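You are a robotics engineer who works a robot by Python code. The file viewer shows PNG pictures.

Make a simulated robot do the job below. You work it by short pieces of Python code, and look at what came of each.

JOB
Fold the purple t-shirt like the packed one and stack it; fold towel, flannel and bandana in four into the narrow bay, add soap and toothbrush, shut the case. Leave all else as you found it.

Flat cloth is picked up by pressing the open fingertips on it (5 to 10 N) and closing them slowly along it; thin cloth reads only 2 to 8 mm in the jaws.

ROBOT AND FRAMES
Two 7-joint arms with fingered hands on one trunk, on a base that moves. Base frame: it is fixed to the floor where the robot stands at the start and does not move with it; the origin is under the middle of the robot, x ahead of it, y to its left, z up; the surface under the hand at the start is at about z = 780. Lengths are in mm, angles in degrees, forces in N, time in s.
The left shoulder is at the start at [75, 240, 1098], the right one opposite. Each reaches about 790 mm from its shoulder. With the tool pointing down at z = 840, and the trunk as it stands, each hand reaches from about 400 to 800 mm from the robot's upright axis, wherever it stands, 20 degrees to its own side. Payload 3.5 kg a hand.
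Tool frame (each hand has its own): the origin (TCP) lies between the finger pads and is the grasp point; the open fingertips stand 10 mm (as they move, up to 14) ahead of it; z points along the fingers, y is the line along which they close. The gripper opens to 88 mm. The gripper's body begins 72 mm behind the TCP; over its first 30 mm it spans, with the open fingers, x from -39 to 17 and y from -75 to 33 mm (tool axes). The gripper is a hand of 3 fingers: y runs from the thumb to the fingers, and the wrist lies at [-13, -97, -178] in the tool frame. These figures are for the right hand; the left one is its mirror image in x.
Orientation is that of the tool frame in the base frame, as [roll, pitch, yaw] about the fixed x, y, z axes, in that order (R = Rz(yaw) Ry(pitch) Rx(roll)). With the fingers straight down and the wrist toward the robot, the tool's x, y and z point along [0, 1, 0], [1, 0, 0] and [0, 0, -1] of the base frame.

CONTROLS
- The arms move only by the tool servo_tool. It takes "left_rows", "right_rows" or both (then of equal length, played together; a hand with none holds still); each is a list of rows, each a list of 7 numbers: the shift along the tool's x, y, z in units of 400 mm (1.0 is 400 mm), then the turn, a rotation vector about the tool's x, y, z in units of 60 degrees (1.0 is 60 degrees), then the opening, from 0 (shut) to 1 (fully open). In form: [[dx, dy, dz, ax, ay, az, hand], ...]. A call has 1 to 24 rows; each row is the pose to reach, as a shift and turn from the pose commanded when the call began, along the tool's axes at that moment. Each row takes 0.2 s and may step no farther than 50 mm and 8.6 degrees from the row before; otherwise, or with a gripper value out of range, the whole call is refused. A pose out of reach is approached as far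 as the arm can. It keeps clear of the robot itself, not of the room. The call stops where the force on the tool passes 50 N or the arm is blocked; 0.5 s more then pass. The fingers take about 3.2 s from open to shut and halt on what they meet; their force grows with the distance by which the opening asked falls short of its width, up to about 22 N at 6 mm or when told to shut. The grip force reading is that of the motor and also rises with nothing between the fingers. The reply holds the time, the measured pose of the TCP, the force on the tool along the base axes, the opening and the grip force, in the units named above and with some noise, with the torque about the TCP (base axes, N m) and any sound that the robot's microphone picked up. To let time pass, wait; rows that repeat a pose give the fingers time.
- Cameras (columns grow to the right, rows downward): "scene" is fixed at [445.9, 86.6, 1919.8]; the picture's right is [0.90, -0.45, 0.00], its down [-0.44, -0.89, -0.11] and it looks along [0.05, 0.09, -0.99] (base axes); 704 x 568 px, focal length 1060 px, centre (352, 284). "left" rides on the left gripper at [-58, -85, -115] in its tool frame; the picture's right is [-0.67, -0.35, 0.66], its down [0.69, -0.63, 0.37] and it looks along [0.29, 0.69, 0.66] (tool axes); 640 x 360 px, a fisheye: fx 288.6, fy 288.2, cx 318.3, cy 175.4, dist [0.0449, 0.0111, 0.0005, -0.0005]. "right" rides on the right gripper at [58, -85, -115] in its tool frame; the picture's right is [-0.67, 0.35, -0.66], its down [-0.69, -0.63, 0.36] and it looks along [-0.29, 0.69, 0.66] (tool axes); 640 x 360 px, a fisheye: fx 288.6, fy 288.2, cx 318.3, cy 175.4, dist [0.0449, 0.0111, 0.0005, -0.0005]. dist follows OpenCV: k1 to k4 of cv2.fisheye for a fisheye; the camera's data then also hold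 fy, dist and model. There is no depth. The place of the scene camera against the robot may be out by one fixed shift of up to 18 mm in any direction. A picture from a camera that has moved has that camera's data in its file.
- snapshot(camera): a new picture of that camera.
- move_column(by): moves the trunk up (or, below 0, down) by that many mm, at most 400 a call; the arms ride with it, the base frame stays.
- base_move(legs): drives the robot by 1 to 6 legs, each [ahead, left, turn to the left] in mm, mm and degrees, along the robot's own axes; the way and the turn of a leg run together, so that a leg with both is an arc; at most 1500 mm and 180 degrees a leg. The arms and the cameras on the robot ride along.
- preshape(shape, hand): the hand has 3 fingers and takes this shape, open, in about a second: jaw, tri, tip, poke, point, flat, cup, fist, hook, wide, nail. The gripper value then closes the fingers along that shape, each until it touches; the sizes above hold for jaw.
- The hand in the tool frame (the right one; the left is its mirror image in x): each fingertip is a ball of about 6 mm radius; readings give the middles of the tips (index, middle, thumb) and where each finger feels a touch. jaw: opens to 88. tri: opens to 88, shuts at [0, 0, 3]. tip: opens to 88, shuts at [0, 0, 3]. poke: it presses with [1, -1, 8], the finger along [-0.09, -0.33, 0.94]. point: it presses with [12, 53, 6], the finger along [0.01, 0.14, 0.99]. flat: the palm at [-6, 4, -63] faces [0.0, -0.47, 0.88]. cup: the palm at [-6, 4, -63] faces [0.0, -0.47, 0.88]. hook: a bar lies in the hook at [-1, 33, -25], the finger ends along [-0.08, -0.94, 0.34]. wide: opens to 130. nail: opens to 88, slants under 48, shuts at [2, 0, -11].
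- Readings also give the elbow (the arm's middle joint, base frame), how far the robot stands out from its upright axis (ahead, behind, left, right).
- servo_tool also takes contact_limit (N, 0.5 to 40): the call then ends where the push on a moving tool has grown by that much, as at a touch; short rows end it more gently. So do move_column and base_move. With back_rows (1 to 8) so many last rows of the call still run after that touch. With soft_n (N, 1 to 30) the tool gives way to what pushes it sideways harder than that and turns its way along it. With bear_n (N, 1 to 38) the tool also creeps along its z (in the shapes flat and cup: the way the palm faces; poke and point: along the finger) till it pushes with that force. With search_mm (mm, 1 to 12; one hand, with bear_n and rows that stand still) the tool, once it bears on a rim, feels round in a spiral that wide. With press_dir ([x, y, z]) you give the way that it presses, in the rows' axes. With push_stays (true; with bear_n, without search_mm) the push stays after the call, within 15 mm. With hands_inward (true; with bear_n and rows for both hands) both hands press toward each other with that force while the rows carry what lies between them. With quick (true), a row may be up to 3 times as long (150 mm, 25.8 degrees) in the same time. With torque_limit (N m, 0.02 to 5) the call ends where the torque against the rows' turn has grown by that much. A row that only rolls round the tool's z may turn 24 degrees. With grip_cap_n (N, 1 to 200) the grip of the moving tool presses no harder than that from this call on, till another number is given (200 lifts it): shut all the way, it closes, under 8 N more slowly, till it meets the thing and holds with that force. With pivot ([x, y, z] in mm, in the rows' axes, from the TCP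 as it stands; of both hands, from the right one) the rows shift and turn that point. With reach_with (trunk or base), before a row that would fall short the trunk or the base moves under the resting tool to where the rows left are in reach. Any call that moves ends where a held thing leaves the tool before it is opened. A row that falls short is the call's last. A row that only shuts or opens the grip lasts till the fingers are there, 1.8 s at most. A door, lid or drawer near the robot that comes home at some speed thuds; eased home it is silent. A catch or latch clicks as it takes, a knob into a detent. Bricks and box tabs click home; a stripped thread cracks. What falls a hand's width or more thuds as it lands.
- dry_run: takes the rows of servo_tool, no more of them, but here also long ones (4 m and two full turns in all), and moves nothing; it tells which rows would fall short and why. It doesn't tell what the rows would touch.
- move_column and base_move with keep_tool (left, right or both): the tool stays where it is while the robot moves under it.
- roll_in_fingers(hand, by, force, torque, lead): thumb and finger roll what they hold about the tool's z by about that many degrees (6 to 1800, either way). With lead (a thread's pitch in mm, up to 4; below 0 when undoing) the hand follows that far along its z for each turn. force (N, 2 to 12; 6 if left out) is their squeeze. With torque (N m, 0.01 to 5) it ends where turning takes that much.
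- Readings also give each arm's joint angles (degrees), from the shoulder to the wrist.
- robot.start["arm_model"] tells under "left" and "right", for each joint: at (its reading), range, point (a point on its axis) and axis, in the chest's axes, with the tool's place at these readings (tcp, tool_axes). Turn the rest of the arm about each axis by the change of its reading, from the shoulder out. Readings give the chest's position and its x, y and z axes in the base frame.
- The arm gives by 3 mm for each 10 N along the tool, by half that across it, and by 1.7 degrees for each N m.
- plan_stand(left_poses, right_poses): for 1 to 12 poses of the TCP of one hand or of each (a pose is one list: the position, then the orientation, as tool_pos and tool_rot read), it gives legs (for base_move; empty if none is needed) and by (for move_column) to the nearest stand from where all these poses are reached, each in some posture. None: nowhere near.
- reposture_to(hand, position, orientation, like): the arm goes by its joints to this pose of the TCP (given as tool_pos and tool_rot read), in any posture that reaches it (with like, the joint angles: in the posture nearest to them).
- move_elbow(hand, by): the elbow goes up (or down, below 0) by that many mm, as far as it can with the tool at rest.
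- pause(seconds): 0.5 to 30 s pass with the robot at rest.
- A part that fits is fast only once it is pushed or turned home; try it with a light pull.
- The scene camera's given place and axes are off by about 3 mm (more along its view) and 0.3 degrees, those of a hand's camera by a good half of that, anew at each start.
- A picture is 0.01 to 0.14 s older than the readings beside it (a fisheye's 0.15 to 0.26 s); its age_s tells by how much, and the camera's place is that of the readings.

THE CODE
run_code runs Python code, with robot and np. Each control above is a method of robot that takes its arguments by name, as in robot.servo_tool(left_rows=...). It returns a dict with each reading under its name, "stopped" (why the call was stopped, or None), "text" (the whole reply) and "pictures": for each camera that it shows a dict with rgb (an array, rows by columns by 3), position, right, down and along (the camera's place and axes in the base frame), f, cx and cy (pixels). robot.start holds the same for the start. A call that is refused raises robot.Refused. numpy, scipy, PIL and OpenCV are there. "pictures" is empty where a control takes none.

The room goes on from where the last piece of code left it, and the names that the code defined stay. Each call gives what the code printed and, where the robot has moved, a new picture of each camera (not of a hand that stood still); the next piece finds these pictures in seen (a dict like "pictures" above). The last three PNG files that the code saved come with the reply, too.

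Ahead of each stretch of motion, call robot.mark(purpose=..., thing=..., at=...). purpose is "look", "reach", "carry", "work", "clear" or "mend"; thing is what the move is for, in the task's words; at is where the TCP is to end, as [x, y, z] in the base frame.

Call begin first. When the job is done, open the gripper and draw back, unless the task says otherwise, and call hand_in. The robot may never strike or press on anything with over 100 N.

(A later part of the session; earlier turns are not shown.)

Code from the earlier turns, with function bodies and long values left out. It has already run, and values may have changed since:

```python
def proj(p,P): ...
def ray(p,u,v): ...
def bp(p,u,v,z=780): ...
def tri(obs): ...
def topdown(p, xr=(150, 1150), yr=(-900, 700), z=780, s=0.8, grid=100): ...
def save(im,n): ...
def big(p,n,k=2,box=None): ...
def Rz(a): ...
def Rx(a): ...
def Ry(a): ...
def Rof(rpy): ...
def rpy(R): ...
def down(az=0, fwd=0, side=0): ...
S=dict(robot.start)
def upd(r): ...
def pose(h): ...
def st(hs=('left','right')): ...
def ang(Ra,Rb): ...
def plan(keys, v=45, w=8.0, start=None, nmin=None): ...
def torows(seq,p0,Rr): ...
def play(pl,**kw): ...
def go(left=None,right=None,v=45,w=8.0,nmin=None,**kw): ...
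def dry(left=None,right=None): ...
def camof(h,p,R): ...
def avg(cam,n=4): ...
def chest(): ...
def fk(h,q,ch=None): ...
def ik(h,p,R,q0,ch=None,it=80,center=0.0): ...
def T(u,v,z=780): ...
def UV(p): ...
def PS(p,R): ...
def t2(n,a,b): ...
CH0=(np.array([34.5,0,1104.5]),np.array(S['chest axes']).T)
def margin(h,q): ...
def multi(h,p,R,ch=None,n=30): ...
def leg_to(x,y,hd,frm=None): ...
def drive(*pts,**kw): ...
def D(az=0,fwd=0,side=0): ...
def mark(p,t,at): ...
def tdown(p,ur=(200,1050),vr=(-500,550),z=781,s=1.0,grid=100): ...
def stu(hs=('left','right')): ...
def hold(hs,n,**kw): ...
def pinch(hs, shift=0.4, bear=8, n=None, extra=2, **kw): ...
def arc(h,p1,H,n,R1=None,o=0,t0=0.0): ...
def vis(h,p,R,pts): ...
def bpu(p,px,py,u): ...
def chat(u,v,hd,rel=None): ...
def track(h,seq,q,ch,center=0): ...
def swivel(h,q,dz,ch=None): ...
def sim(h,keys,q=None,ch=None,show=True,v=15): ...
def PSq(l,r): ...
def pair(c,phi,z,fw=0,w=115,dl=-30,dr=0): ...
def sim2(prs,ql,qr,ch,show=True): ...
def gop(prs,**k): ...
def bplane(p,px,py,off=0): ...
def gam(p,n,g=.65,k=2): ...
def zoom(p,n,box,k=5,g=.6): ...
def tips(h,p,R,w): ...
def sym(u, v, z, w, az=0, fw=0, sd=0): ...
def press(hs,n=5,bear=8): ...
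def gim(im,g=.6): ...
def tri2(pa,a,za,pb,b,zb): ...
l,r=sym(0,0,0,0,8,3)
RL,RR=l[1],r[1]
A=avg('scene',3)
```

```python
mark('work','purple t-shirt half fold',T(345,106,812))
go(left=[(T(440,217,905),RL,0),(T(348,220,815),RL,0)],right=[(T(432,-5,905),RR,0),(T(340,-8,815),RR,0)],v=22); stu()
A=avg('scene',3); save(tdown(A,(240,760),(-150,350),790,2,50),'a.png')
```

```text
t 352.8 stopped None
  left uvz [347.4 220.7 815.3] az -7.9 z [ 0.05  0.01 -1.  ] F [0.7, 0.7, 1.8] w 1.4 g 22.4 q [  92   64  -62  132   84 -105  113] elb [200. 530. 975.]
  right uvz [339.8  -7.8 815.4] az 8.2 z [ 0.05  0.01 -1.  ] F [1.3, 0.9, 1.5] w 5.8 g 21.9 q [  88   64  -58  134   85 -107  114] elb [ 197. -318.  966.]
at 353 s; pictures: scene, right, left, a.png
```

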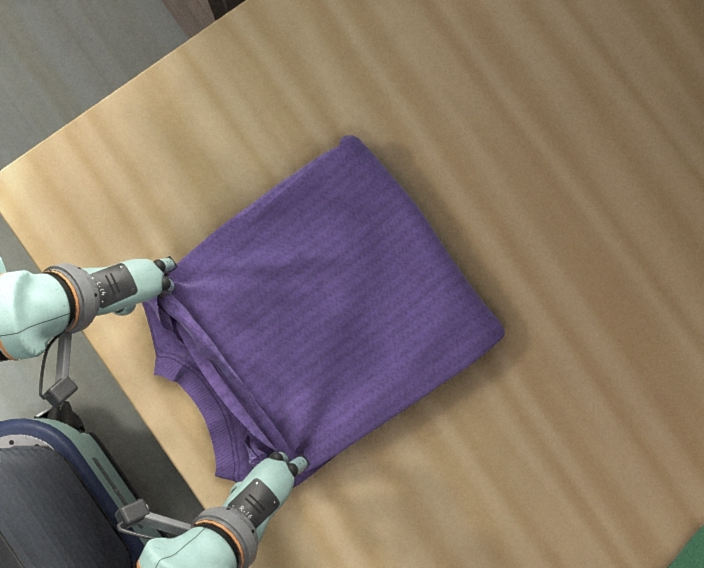

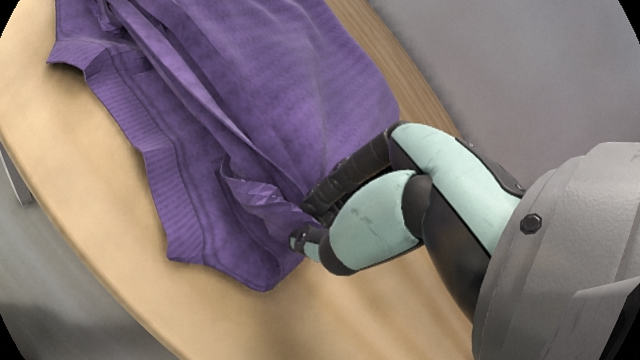

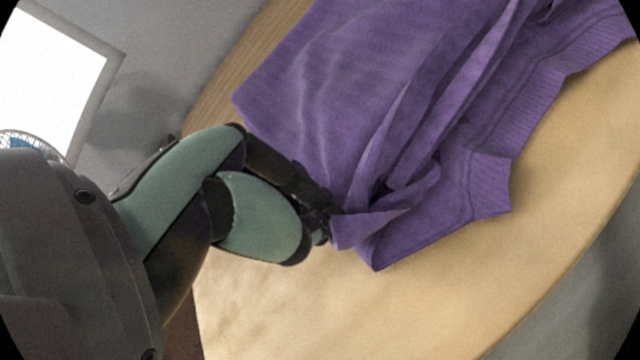

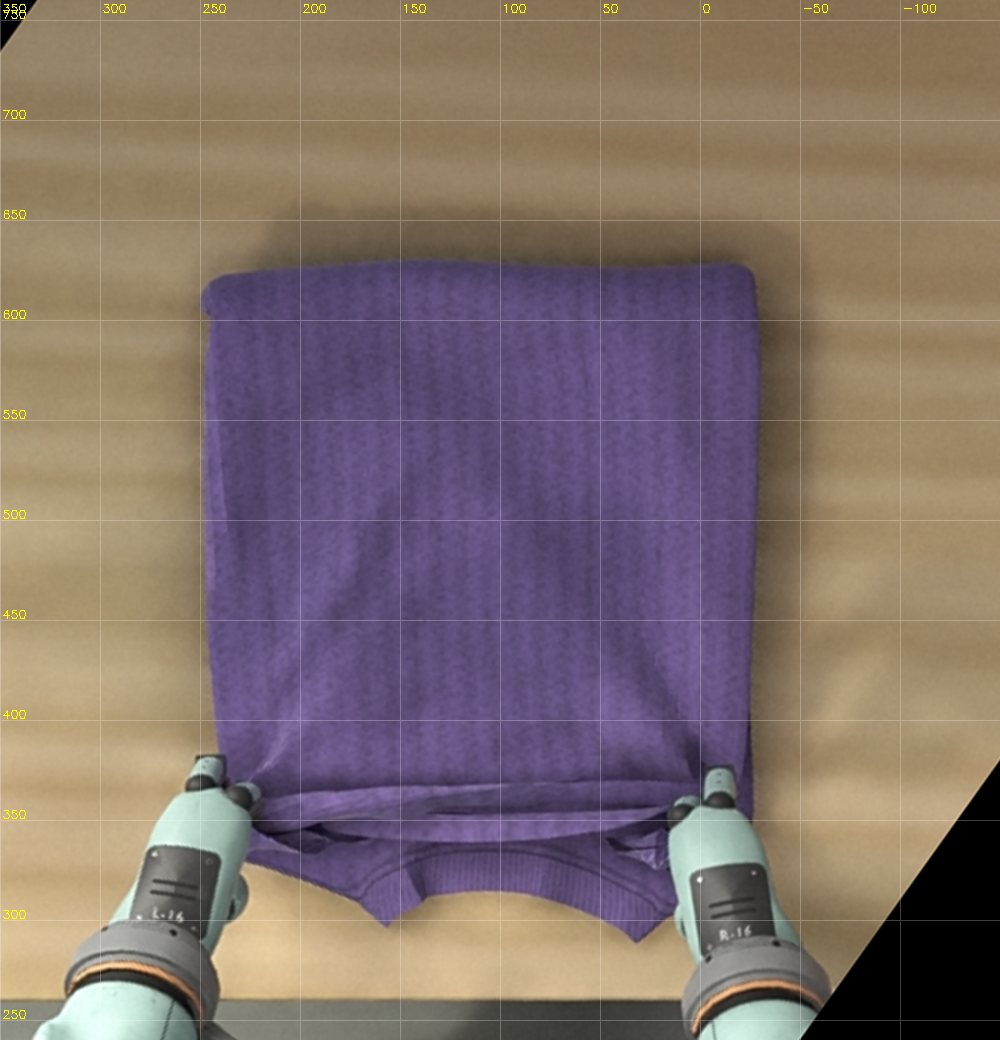

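```python
c0=chat(-177,110,0,CH0)
ql,_=S['left_joint angles'],0; qr=S['right_joint angles']
def both(ks,ql,qr,ch,o=0):
    ql=sim('left',[k[0]+(o,) for k in ks],q=ql,ch=ch); qr=sim('right',[k[1]+(o,) for k in ks],q=qr,ch=ch); return ql,qr
ql,qr=both([sym(405,106,930,100,8,0),sym(405,106,800,100,8,0),sym(290,106,800,100,8,0),sym(285,106,850,105,8,0)],ql,qr,c0)
c1=chat(-300,108,0,CH0)
ql,qr=both([sym(165,106,830,108,4,40),sym(175,106,775,108,0,85),sym(247,106,785,108,0,85),sym(270,106,900,108,0,65),sym(370,106,1080,108,0,30),sym(380,106,1200,108,0,20),sym(330,106,1270,108,0,30)],ql,qr,c1)
print(robot.start['arm_model']['left'])
```

```text
left [405. 206. 930.] q [ 84.  51. -64. 103.  81. -91.  91.] err 0 elb [ 181.  488. 1091.] minz 1091 wr [ 310.  232. 1108.]
  left [405. 206. 800.] q [ 72.  45. -69.  97.  61. -78.  89.] err 0 elb [ 170.  479. 1017.] minz 1017 wr [310. 232. 978.]
  left [290. 206. 800.] q [ 66.  51. -71. 123.  58. -95. 110.] err 0 elb [ 144.  514. 1006.] minz 1006 wr [196. 232. 978.]
  left [285. 211. 850.] q [  71.   54.  -68.  128.   68. -100.  113.] err 0 elb [ 150.  521. 1038.] minz 1014 wr [ 190.  237. 1028.]
  right [405.   6. 930.] q [ 82.  51. -60. 103.  80. -93.  90.] err 0 elb [ 178. -274. 1080.] minz 1080 wr [ 310.  -20. 1108.]
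  right [405.   6. 800.] q [ 69.  45. -65.  97.  60. -80.  87.] err 0 elb [ 164. -266. 1007.] minz 1007 wr [311. -20. 978.]
  right [290.   6. 800.] q [ 63.  51. -67. 124.  58. -96. 108.] err 0 elb [ 136. -301.  995.] minz 995 wr [196. -20. 978.]
  right [285.   1. 850.] q [  67.   55.  -64.  129.   68. -102.  111.] err 0 elb [ 143. -308. 1026.] minz 1003 wr [ 191.  -25. 1028.]
  left [165. 214. 830.] q [  55.   48.  -83.  131.    8. -113.  132.] err 0 elb [-11. 516. 956.] minz 955 wr [-23. 233. 905.]
  left [175. 214. 775.] q [  43.   31.  -91.   85.  -40. -127.  167.] err 0 elb [-54. 451. 868.] minz 868 wr [-11. 227. 694.]
  left [247. 214. 785.] q [  50.   29.  -90.   76.  -37. -119.  169.] err 0 elb [-21. 433. 886.] minz 872 wr [ 61. 227. 704.]
  left [270. 214. 900.] q [  64.   46.  -84.  113.  -11. -108.  141.] err 0 elb [ 21. 494. 981.] minz 898 wr [ 68. 227. 887.]
  left [ 370.  214. 1080.] q [ 97.  53. -67.  99.  59. -85. 100.] err 0 elb [  61.  478. 1153.] minz 993 wr [ 197.  227. 1186.]
  left [ 380.  214. 1200.] q [113.  49. -62.  76.  85. -92.  81.] err 0 elb [  62.  433. 1223.] minz 1162 wr [ 228.  227. 1334.]
  left [ 330.  214. 1270.] q [118.  55. -61.  90.  84. -98.  90.] err 0 elb [  39.  458. 1251.] minz 1227 wr [ 157.  227. 1375.]
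  right [165.  -2. 830.] q [  52.   49.  -80.  131.    6. -111.  128.] err 0 elb [ -21. -306.  947.] minz 947 wr [-23. -22. 905.]
  right [175.  -2. 775.] q [  41.   31.  -89.   86.  -44. -124.  165.] err 0 elb [ -61. -241.  864.] minz 864 wr [-11. -15. 694.]
  right [247.  -2. 785.] q [  48.   29.  -87.   76.  -41. -116.  167.] err 0 elb [ -27. -223.  882.] minz 868 wr [ 61. -15. 704.]
  right [270.  -2. 900.] q [  61.   46.  -81.  113.  -14. -105.  138.] err 0 elb [  13. -284.  971.] minz 893 wr [ 68. -15. 887.]
  right [ 370.   -2. 1080.] q [ 94.  53. -63.  99.  58. -87.  98.] err 0 elb [  62. -264. 1140.] minz 983 wr [ 197.  -15. 1186.]
  right [ 380.   -2. 1200.] q [110.  47. -58.  76.  84. -95.  80.] err 0 elb [  66. -218. 1212.] minz 1148 wr [ 228.  -15. 1334.]
  right [ 330.   -2. 1270.] q [ 115.   54.  -56.   90.   83. -100.   89.] err 0 elb [  45. -242. 1240.] minz 1217 wr [ 157.  -15. 1375.]
{'at': [20.57, 98.3, 2.54, 129.58, 98.62, -80.45, 73.2], 'range': [[-66.0, 170.0], [-23.0, 147.0], [-147.0, 147.0], [2.0, 144.0], [-164.0, 164.0], [-164.0, 164.0], [-172.0, 172.0]], 'point': [[36.2, 171.8, 0.9], [43.2, 238.8, 2.2], [48.0, 327.9, 16.2], [85.9, 532.7, 59.8], [165.6, 487.4, 87.9], [296.6, 348.8, 125.6], [337.7, 348.9, 89.0]], 'axis': [[0.0012, -0.955, -0.2965], [0.9352, -0.104, 0.3385], [-0.0536, -0.9865, -0.155], [0.3912, 0.122, -0.9122], [-0.6739, 0.713, -0.1936], [-0.9244, -0.2504, -0.2876], [-0.7475, -0.0008, 0.6643]], 'slides': [False, False, False, False, False, False, False], 'tcp': [426.7, 336.3, -29.7], 'tool_axes': [[-0.0003, 1.0, 0.0008], [0.9804, 0.0002, 0.1972], [0.1972, 0.0008, -0.9804]]}
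at 353 s; pictures: none, as the robot has not moved
```

```python
mark('work','purple t-shirt half fold',T(333,106,803))
go(left=[(T(337,219,804),RL,0)],right=[(T(331,-7,804),RR,0)],v=12)
mark('clear','purple t-shirt',T(405,106,845))
go(left=[(T(335,219,805),RL,.22)],right=[(T(329,-7,805),RR,.22)],nmin=[4])
l,r=sym(405,108,845,98,8,0)
go(left=[(T(332,219,845),RL,.25),l+(.15,)],right=[(T(326,-7,845),RR,.25),r+(.15,)],v=25)
upd(robot.move_column(by=100,keep_tool='both')); stu()
A=avg('scene',3); save(tdown(A,(200,720),(-150,350),790,2,50),'a.png')
```

```text
t 359.7 stopped None
  left uvz [404.8 205.2 844. ] az -8.3 z [-0.    0.01 -1.  ] F [0.7, -0.5, 2.2] w 12.9 g 0.0 q [ 76  47 -66 101  68 -85  90] elb [ 172.  484. 1037.]
  right uvz [405.6  10.7 843.5] az 7.9 z [-0.  0. -1.] F [0.6, -0.4, 0.3] w 12.9 g 0.0 q [ 74  47 -62 101  68 -87  89] elb [ 171. -268. 1027.]
at 360 s; pictures: scene, right, left, a.png
```

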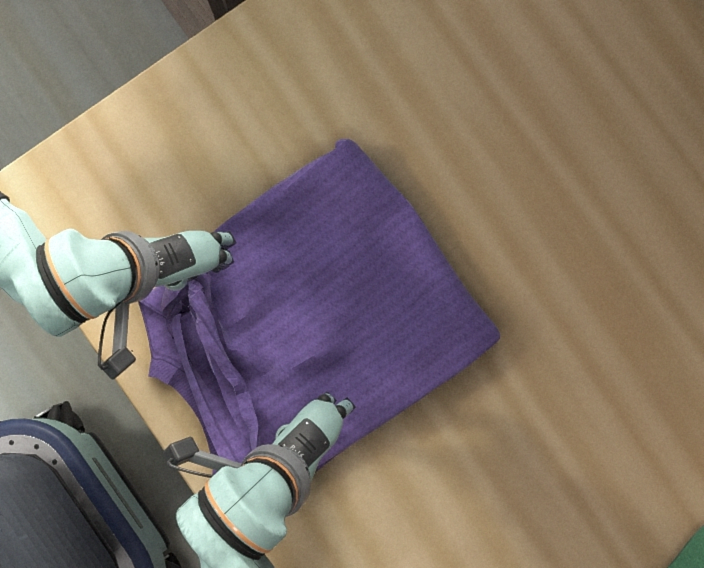

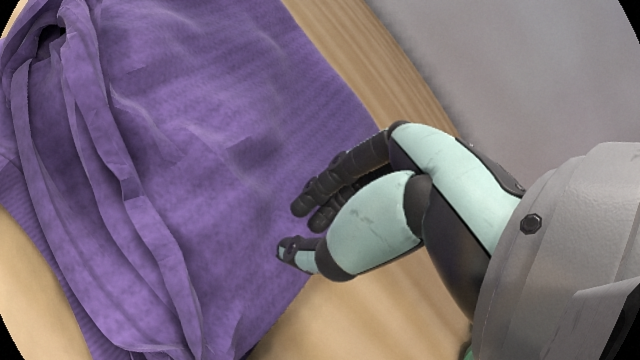

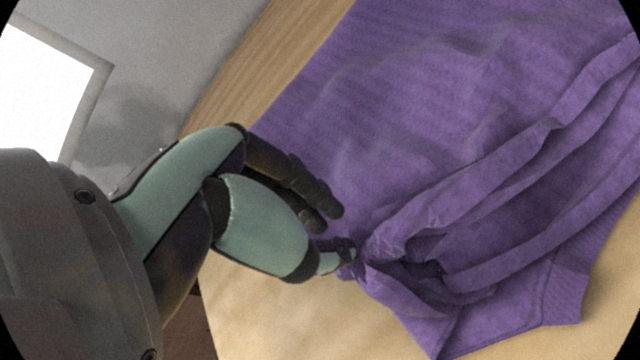

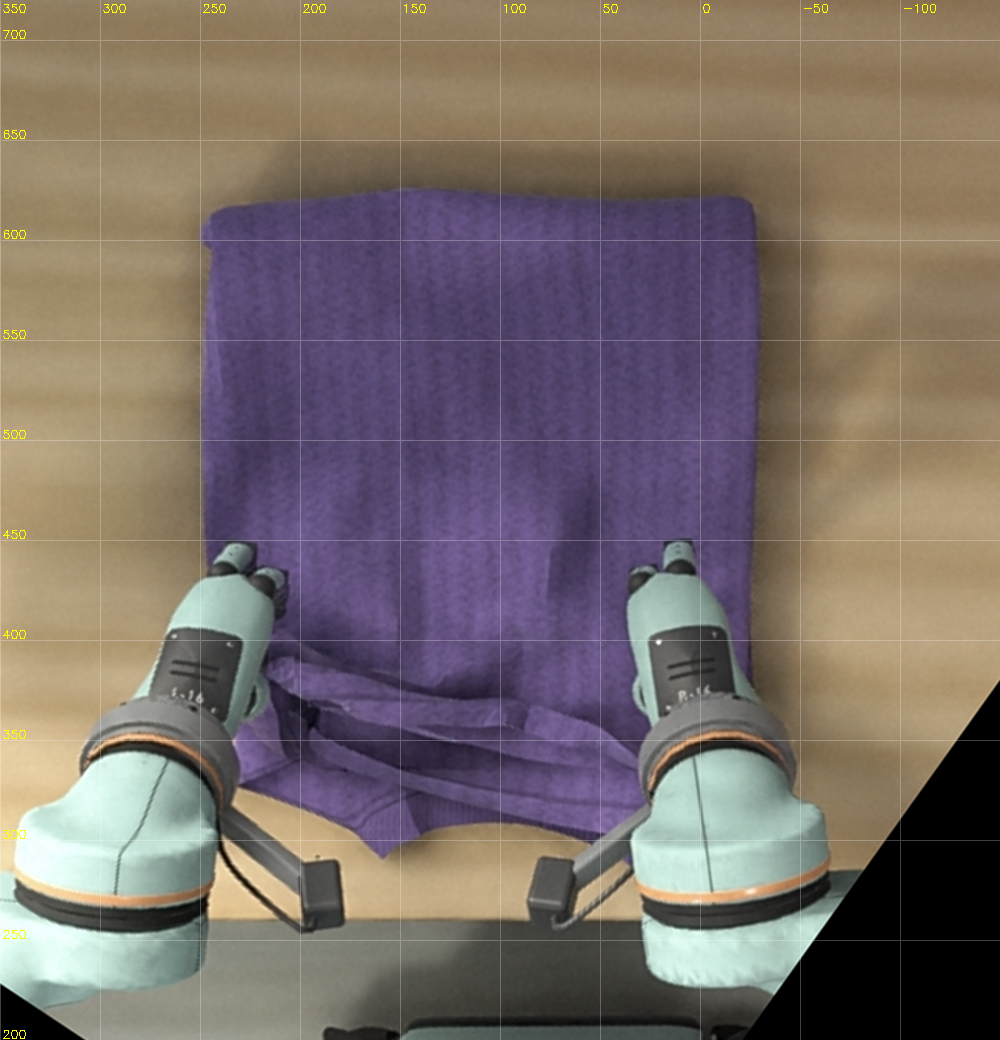

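```python
L=avg('left',6); zoom(L,'a.png',(260,170,500,350),5,0.7)
zoom(A,'b.png',(110,220,270,380),6,0.7)
Rr=avg('right',4); zoom(Rr,'c.png',(0,0,320,360),3,0.7)
```

```text
at 360 s; pictures: a.png, b.png, c.png
```

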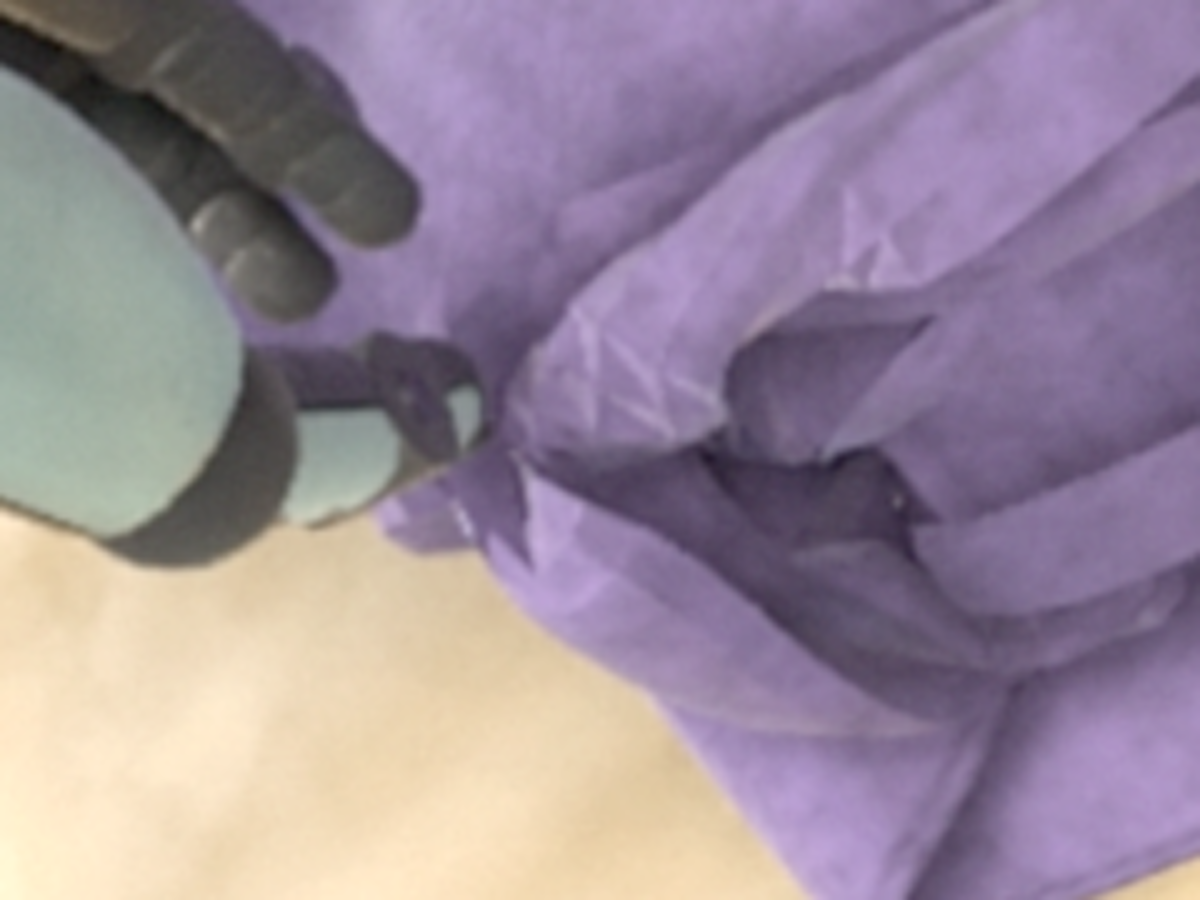

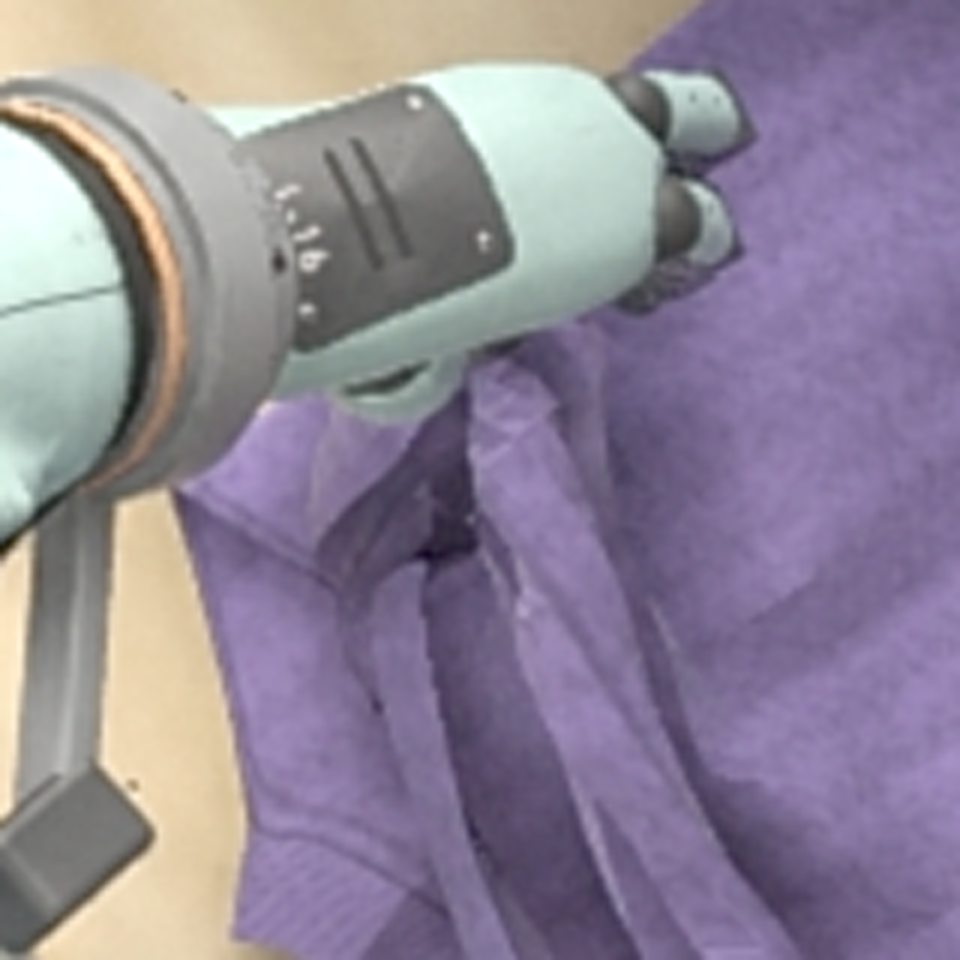

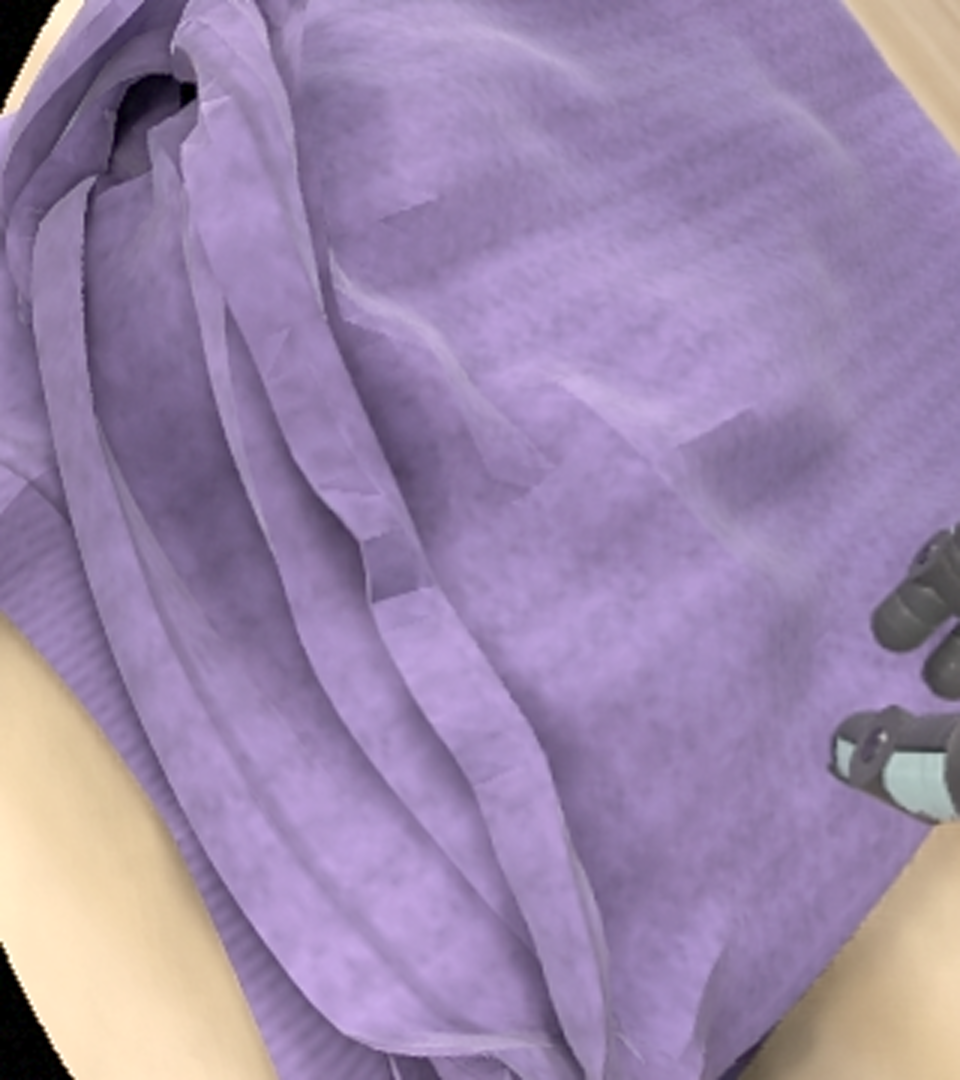

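```python
X,res=tri([(L,364,258),(A,193.3,279.2)]); print(UV(X),res)
X,res=tri([(L,260+720/5,170+420/5),(A,110+470/6,220+440/6),(Rr,175/3,40/3)]); print(UV(X),res)
X,res=tri([(L,260+1020/5,170+680/5),(A,110+340/6,220+590/6)]); print(UV(X),res)
save(gim(tdown(L,(280,480),(100,300),800,4.5,20),.9),'a.png')
```

```text
[390.4 209.3 822.1] [0.8 0.8]
[376.7 195.9 822.7] [6.2 4.8 1.7]
[340.6 196.3 780.2] [2.9 2.9]
at 360 s; pictures: a.png
```

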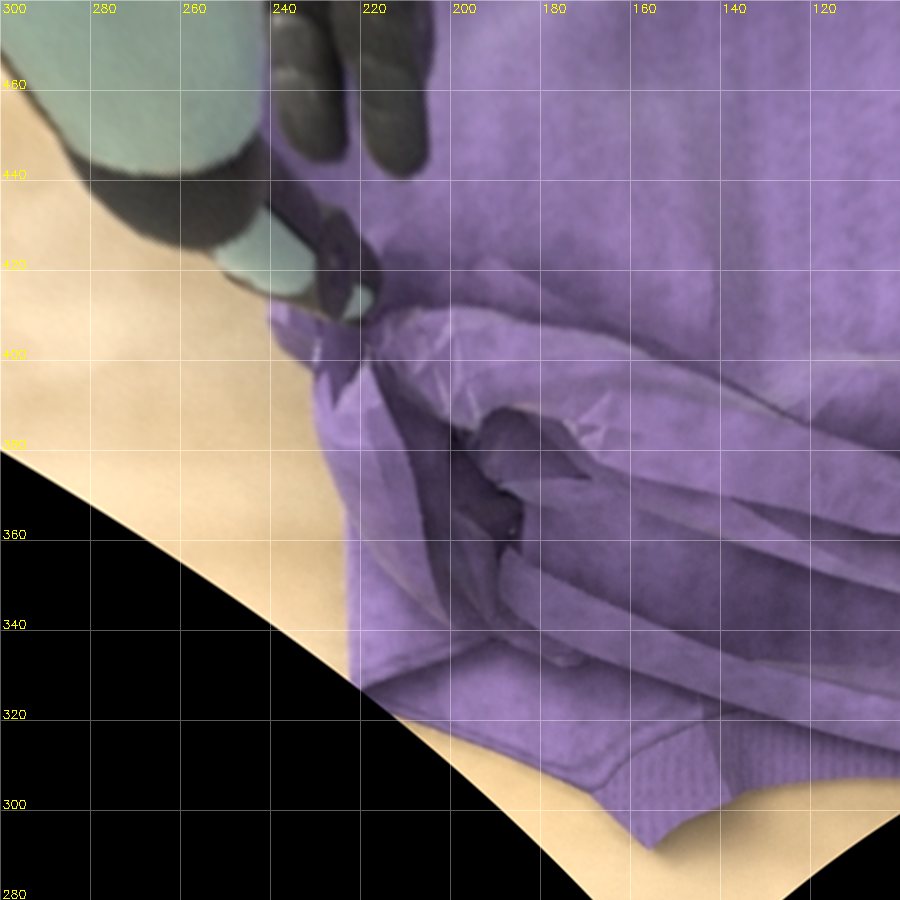

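```python
mark('work','purple t-shirt to the table edge',T(315,108,800))
l,r=sym(430,110,835,100,8,0); l2,r2=sym(430,110,802,100,8,0)
go(left=[l+(.15,),l2+(.15,)],right=[r+(.15,),r2+(.15,)],v=20)
press(['left','right'],4,7); stu()
ks={h:[(pose(h)[0]+T(-113,0,0)-T(0,0,0),pose(h)[1],.15)] for h in('left','right')}
go(**ks,v=12,bear_n=7); stu()
A=avg('scene',3); save(tdown(A,(120,640),(-150,350),790,2,50),'a.png')
```

```text
t 362.3 stopped None
  left uvz [429.5 210.6 799.5] az -7.8 z [ 0.  0. -1.] F [-0.2, -0.4, 4.7] w 14.6 g 0.1 q [ 73  44 -66  92  62 -76  84] elb [ 170.  472. 1012.]
  right uvz [429.6   9.5 801.3] az 7.9 z [ 0. -0. -1.] F [1.6, 0.8, 5.1] w 13.3 g 0.0 q [ 71  43 -63  92  61 -79  83] elb [ 171. -253. 1004.]
t 364.9 stopped None
  left uvz [317.3 210.4 797.8] az -7.8 z [ 0.01 -0.   -1.  ] F [2.0, -0.4, 5.0] w 14.6 g 0.0 q [ 65  50 -67 118  59 -92 104] elb [141. 512. 997.]
  right uvz [317.4   9.9 800. ] az 7.9 z [ 0.01 -0.   -1.  ] F [3.5, 0.2, 8.3] w 12.6 g 0.0 q [ 63  49 -64 119  59 -95 104] elb [ 141. -292.  988.]
at 365 s; pictures: scene, right, left, a.png
```

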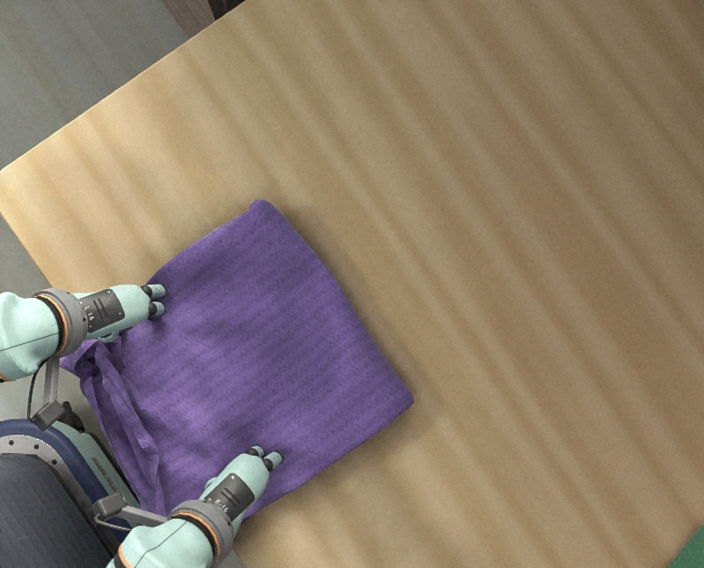

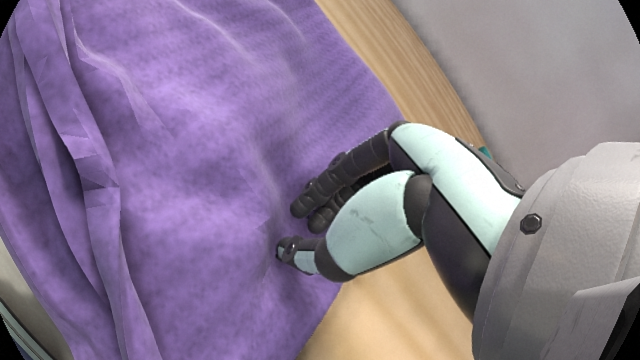

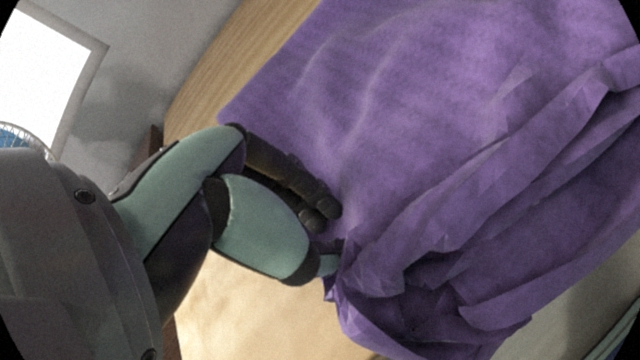

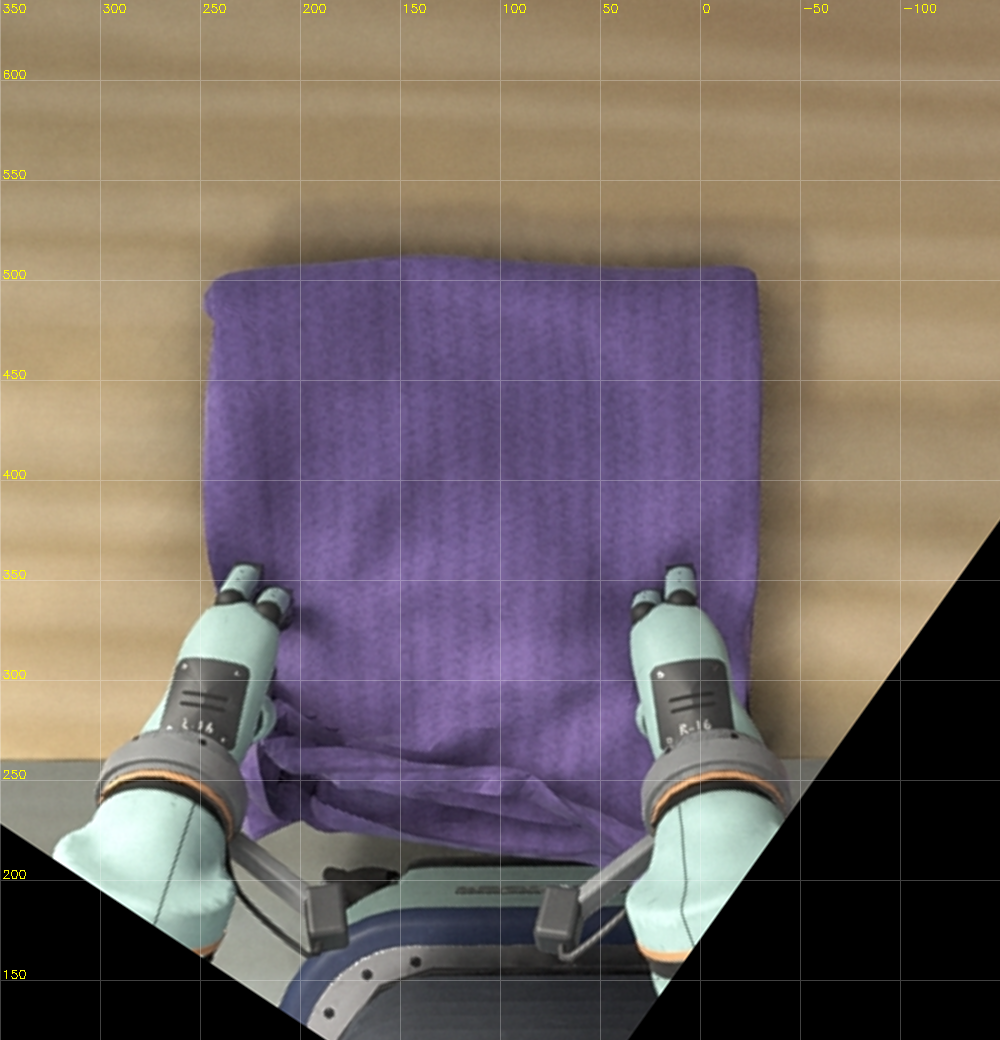

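```python
mark('reach','purple t-shirt collar end',T(190,110,810))
go(left=[(T(317,210,809),pose('left')[1],.15)],right=[(T(317,10,813),pose('right')[1],.15)],v=15)
drive((-305,110,0)); stu()
A=avg('scene',3); save(tdown(A,(120,640),(-150,350),790,2,50),'a.png')
```

```text
base uv [-313.4  105.5] 0.0 None
t 373.3 stopped None
  left uvz [185.9 206.2 806.8] az -8.2 z [ 0.  0. -1.] F [-0.6, -1.0, 1.8] w 12.6 g 0.0 q [ 66  51 -66 120  61 -94 104] elb [  14.  510. 1003.]
  right uvz [184.8   5.3 809.9] az 7.4 z [ 0. -0. -1.] F [1.7, -0.1, 1.4] w 14.6 g 0.1 q [ 64  50 -64 120  62 -97 104] elb [   8. -296.  994.]
at 373 s; pictures: scene, right, left, a.png
```

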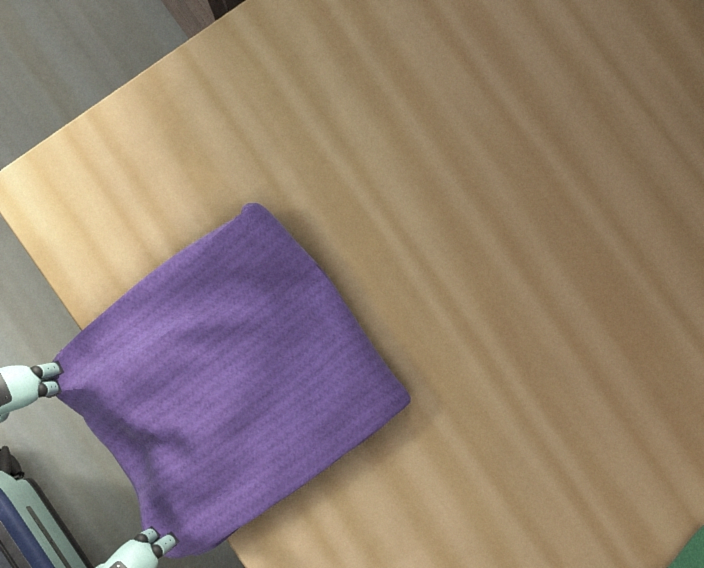

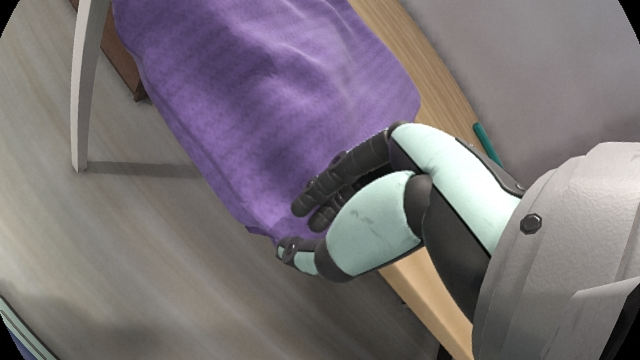

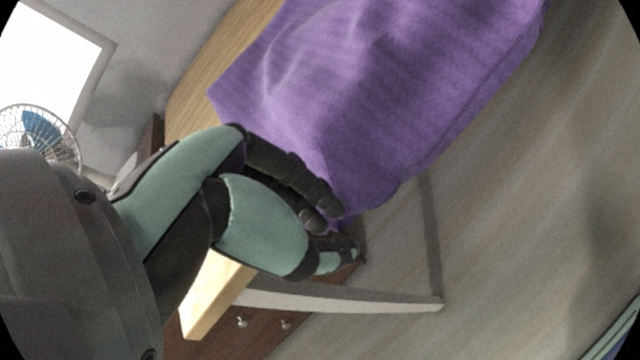

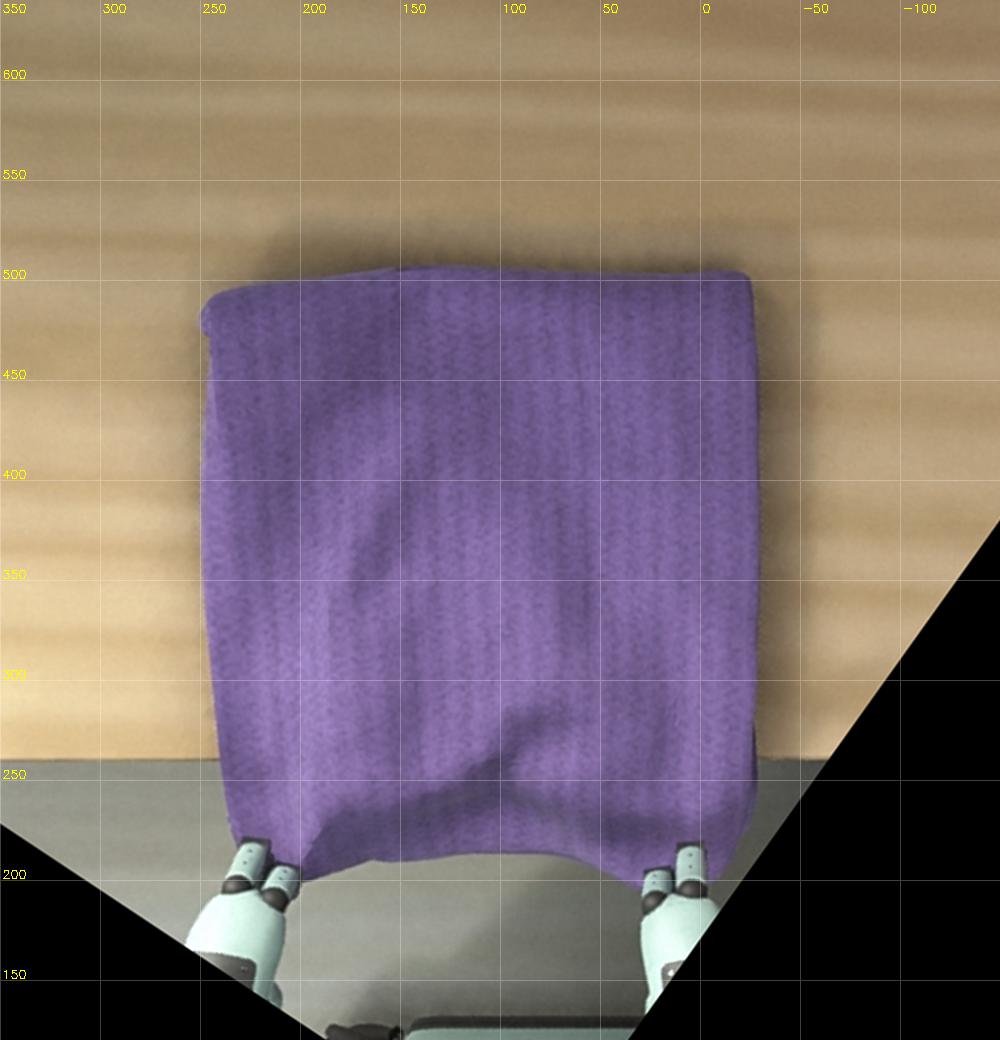

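```python
for az,fw in((0,80),(6,80),(0,72)):
    print(az,fw)
    both([sym(155,106,815,104,6,25),sym(150,106,790,106,az,55),sym(155,106,755,106,az,fw),sym(245,106,785,106,az,fw)],S['left_joint angles'],S['right_joint angles'],None)
```

```text
0 80
  left [155. 210. 815.] q [  55.   50.  -73.  132.   26. -107.  120.] err 0 elb [-20. 519. 955.] minz 955 wr [ -6. 233. 936.]
  left [150. 212. 790.] q [  45.   42.  -86.  118.  -19. -113.  140.] err 0 elb [-57. 499. 897.] minz 897 wr [-51. 225. 813.]
  left [155. 212. 755.] q [  40.   31.  -89.   88.  -43. -122.  162.] err 0 elb [-78. 456. 855.] minz 855 wr [-37. 225. 690.]
  left [245. 212. 785.] q [  50.   31.  -86.   82.  -38. -112.  161.] err 0 elb [-30. 444. 886.] minz 860 wr [ 53. 225. 721.]
  right [155.   2. 815.] q [  53.   49.  -71.  132.   25. -106.  118.] err 0 elb [ -27. -307.  948.] minz 948 wr [ -6. -21. 936.]
  right [150.   0. 790.] q [  44.   42.  -84.  118.  -21. -111.  137.] err 0 elb [ -64. -288.  892.] minz 892 wr [-51. -13. 813.]
  right [155.  -0. 755.] q [  39.   31.  -87.   88.  -45. -119.  160.] err 0 elb [ -84. -245.  853.] minz 853 wr [-37. -13. 691.]
  right [245.   0. 785.] q [  49.   31.  -85.   82.  -41. -110.  160.] err 0 elb [ -36. -233.  882.] minz 857 wr [ 53. -13. 721.]
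6 80
  left [155. 210. 815.] q [  55.   50.  -73.  132.   26. -107.  120.] err 0 elb [-20. 519. 955.] minz 955 wr [ -6. 233. 936.]
  left [150. 212. 790.] q [  47.   44.  -89.  119.  -20. -111.  136.] err 0 elb [-49. 506. 909.] minz 909 wr [-50. 235. 814.]
  left [155. 212. 755.] q [  42.   33.  -91.   89.  -44. -120.  156.] err 0 elb [-71. 463. 863.] minz 863 wr [-37. 235. 692.]
  left [245. 212. 785.] q [  52.   33.  -89.   83.  -39. -110.  156.] err 0 elb [-25. 451. 894.] minz 867 wr [ 53. 235. 722.]
  right [155.   2. 815.] q [  53.   49.  -71.  132.   25. -106.  118.] err 0 elb [ -27. -307.  948.] minz 948 wr [ -6. -21. 936.]
  right [150.   0. 790.] q [  46.   44.  -87.  119.  -22. -108.  133.] err 0 elb [ -56. -296.  905.] minz 905 wr [-50. -23. 814.]
  right [155.  -0. 755.] q [  40.   33.  -90.   89.  -46. -117.  155.] err 0 elb [ -77. -252.  860.] minz 860 wr [-37. -23. 692.]
  right [245.   0. 785.] q [  50.   33.  -87.   83.  -42. -108.  155.] err 0 elb [ -31. -240.  890.] minz 865 wr [ 53. -23. 723.]
0 72
  left [155. 210. 815.] q [  55.   50.  -73.  132.   26. -107.  120.] err 0 elb [-20. 519. 955.] minz 955 wr [ -6. 233. 936.]
  left [150. 212. 790.] q [  45.   42.  -86.  118.  -19. -113.  140.] err 0 elb [-57. 499. 897.] minz 897 wr [-51. 225. 813.]
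  left [155. 212. 755.] q [  41.   34.  -89.   96.  -37. -118.  155.] err 0 elb [-72. 469. 866.] minz 866 wr [-44. 225. 718.]
  left [245. 212. 785.] q [  52.   35.  -87.   90.  -32. -108.  154.] err 0 elb [-25. 459. 899.] minz 870 wr [ 46. 225. 748.]
  right [155.   2. 815.] q [  53.   49.  -71.  132.   25. -106.  118.] err 0 elb [ -27. -307.  948.] minz 948 wr [ -6. -21. 936.]
  right [150.   0. 790.] q [  44.   42.  -84.  118.  -21. -111.  137.] err 0 elb [ -64. -288.  892.] minz 892 wr [-51. -13. 813.]
  right [155.  -0. 755.] q [  40.   34.  -88.   96.  -39. -115.  154.] err 0 elb [ -79. -258.  863.] minz 863 wr [-44. -13. 718.]
  right [245.   0. 785.] q [  50.   35.  -85.   90.  -34. -106.  153.] err 0 elb [ -31. -248.  894.] minz 867 wr [ 46. -13. 748.]
at 373 s; pictures: none, as the robot has not moved
```

```python
mark('reach','purple t-shirt collar end',T(150,106,762))
ks=[sym(155,106,818,103,6,22),sym(145,106,795,104,4,55),sym(150,106,762,105,3,82)]
os_=[.3,.6,.9]
go(left=[k[0]+(o,) for k,o in zip(ks,os_)],right=[k[1]+(o,) for k,o in zip(ks,os_)],v=30,w=8); stu()
A=avg('scene',3); L=avg('left',3); Rr=avg('right',3); gam(L,'a.png'); gam(Rr,'b.png')
save(tdown(A,(120,400),(-150,350),790,2,50),'c.png')
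```

```text
t 376.2 stopped None
  left uvz [150.2 210.4 762. ] az -20.6 z [ 0.98  0.16 -0.14] F [-0.8, 0.1, 1.8] w 80.9 g 0.0 q [  41   32  -90   89  -44 -124  159] elb [-75. 460. 859.]
  right uvz [149.7   1.1 762.3] az 21.0 z [ 0.98  0.16 -0.13] F [1.7, 1.6, 2.9] w 80.2 g 0.0 q [  39   32  -89   89  -47 -121  158] elb [ -82. -249.  857.]
at 376 s; pictures: scene, right, left, a.png, b.png, c.png
```

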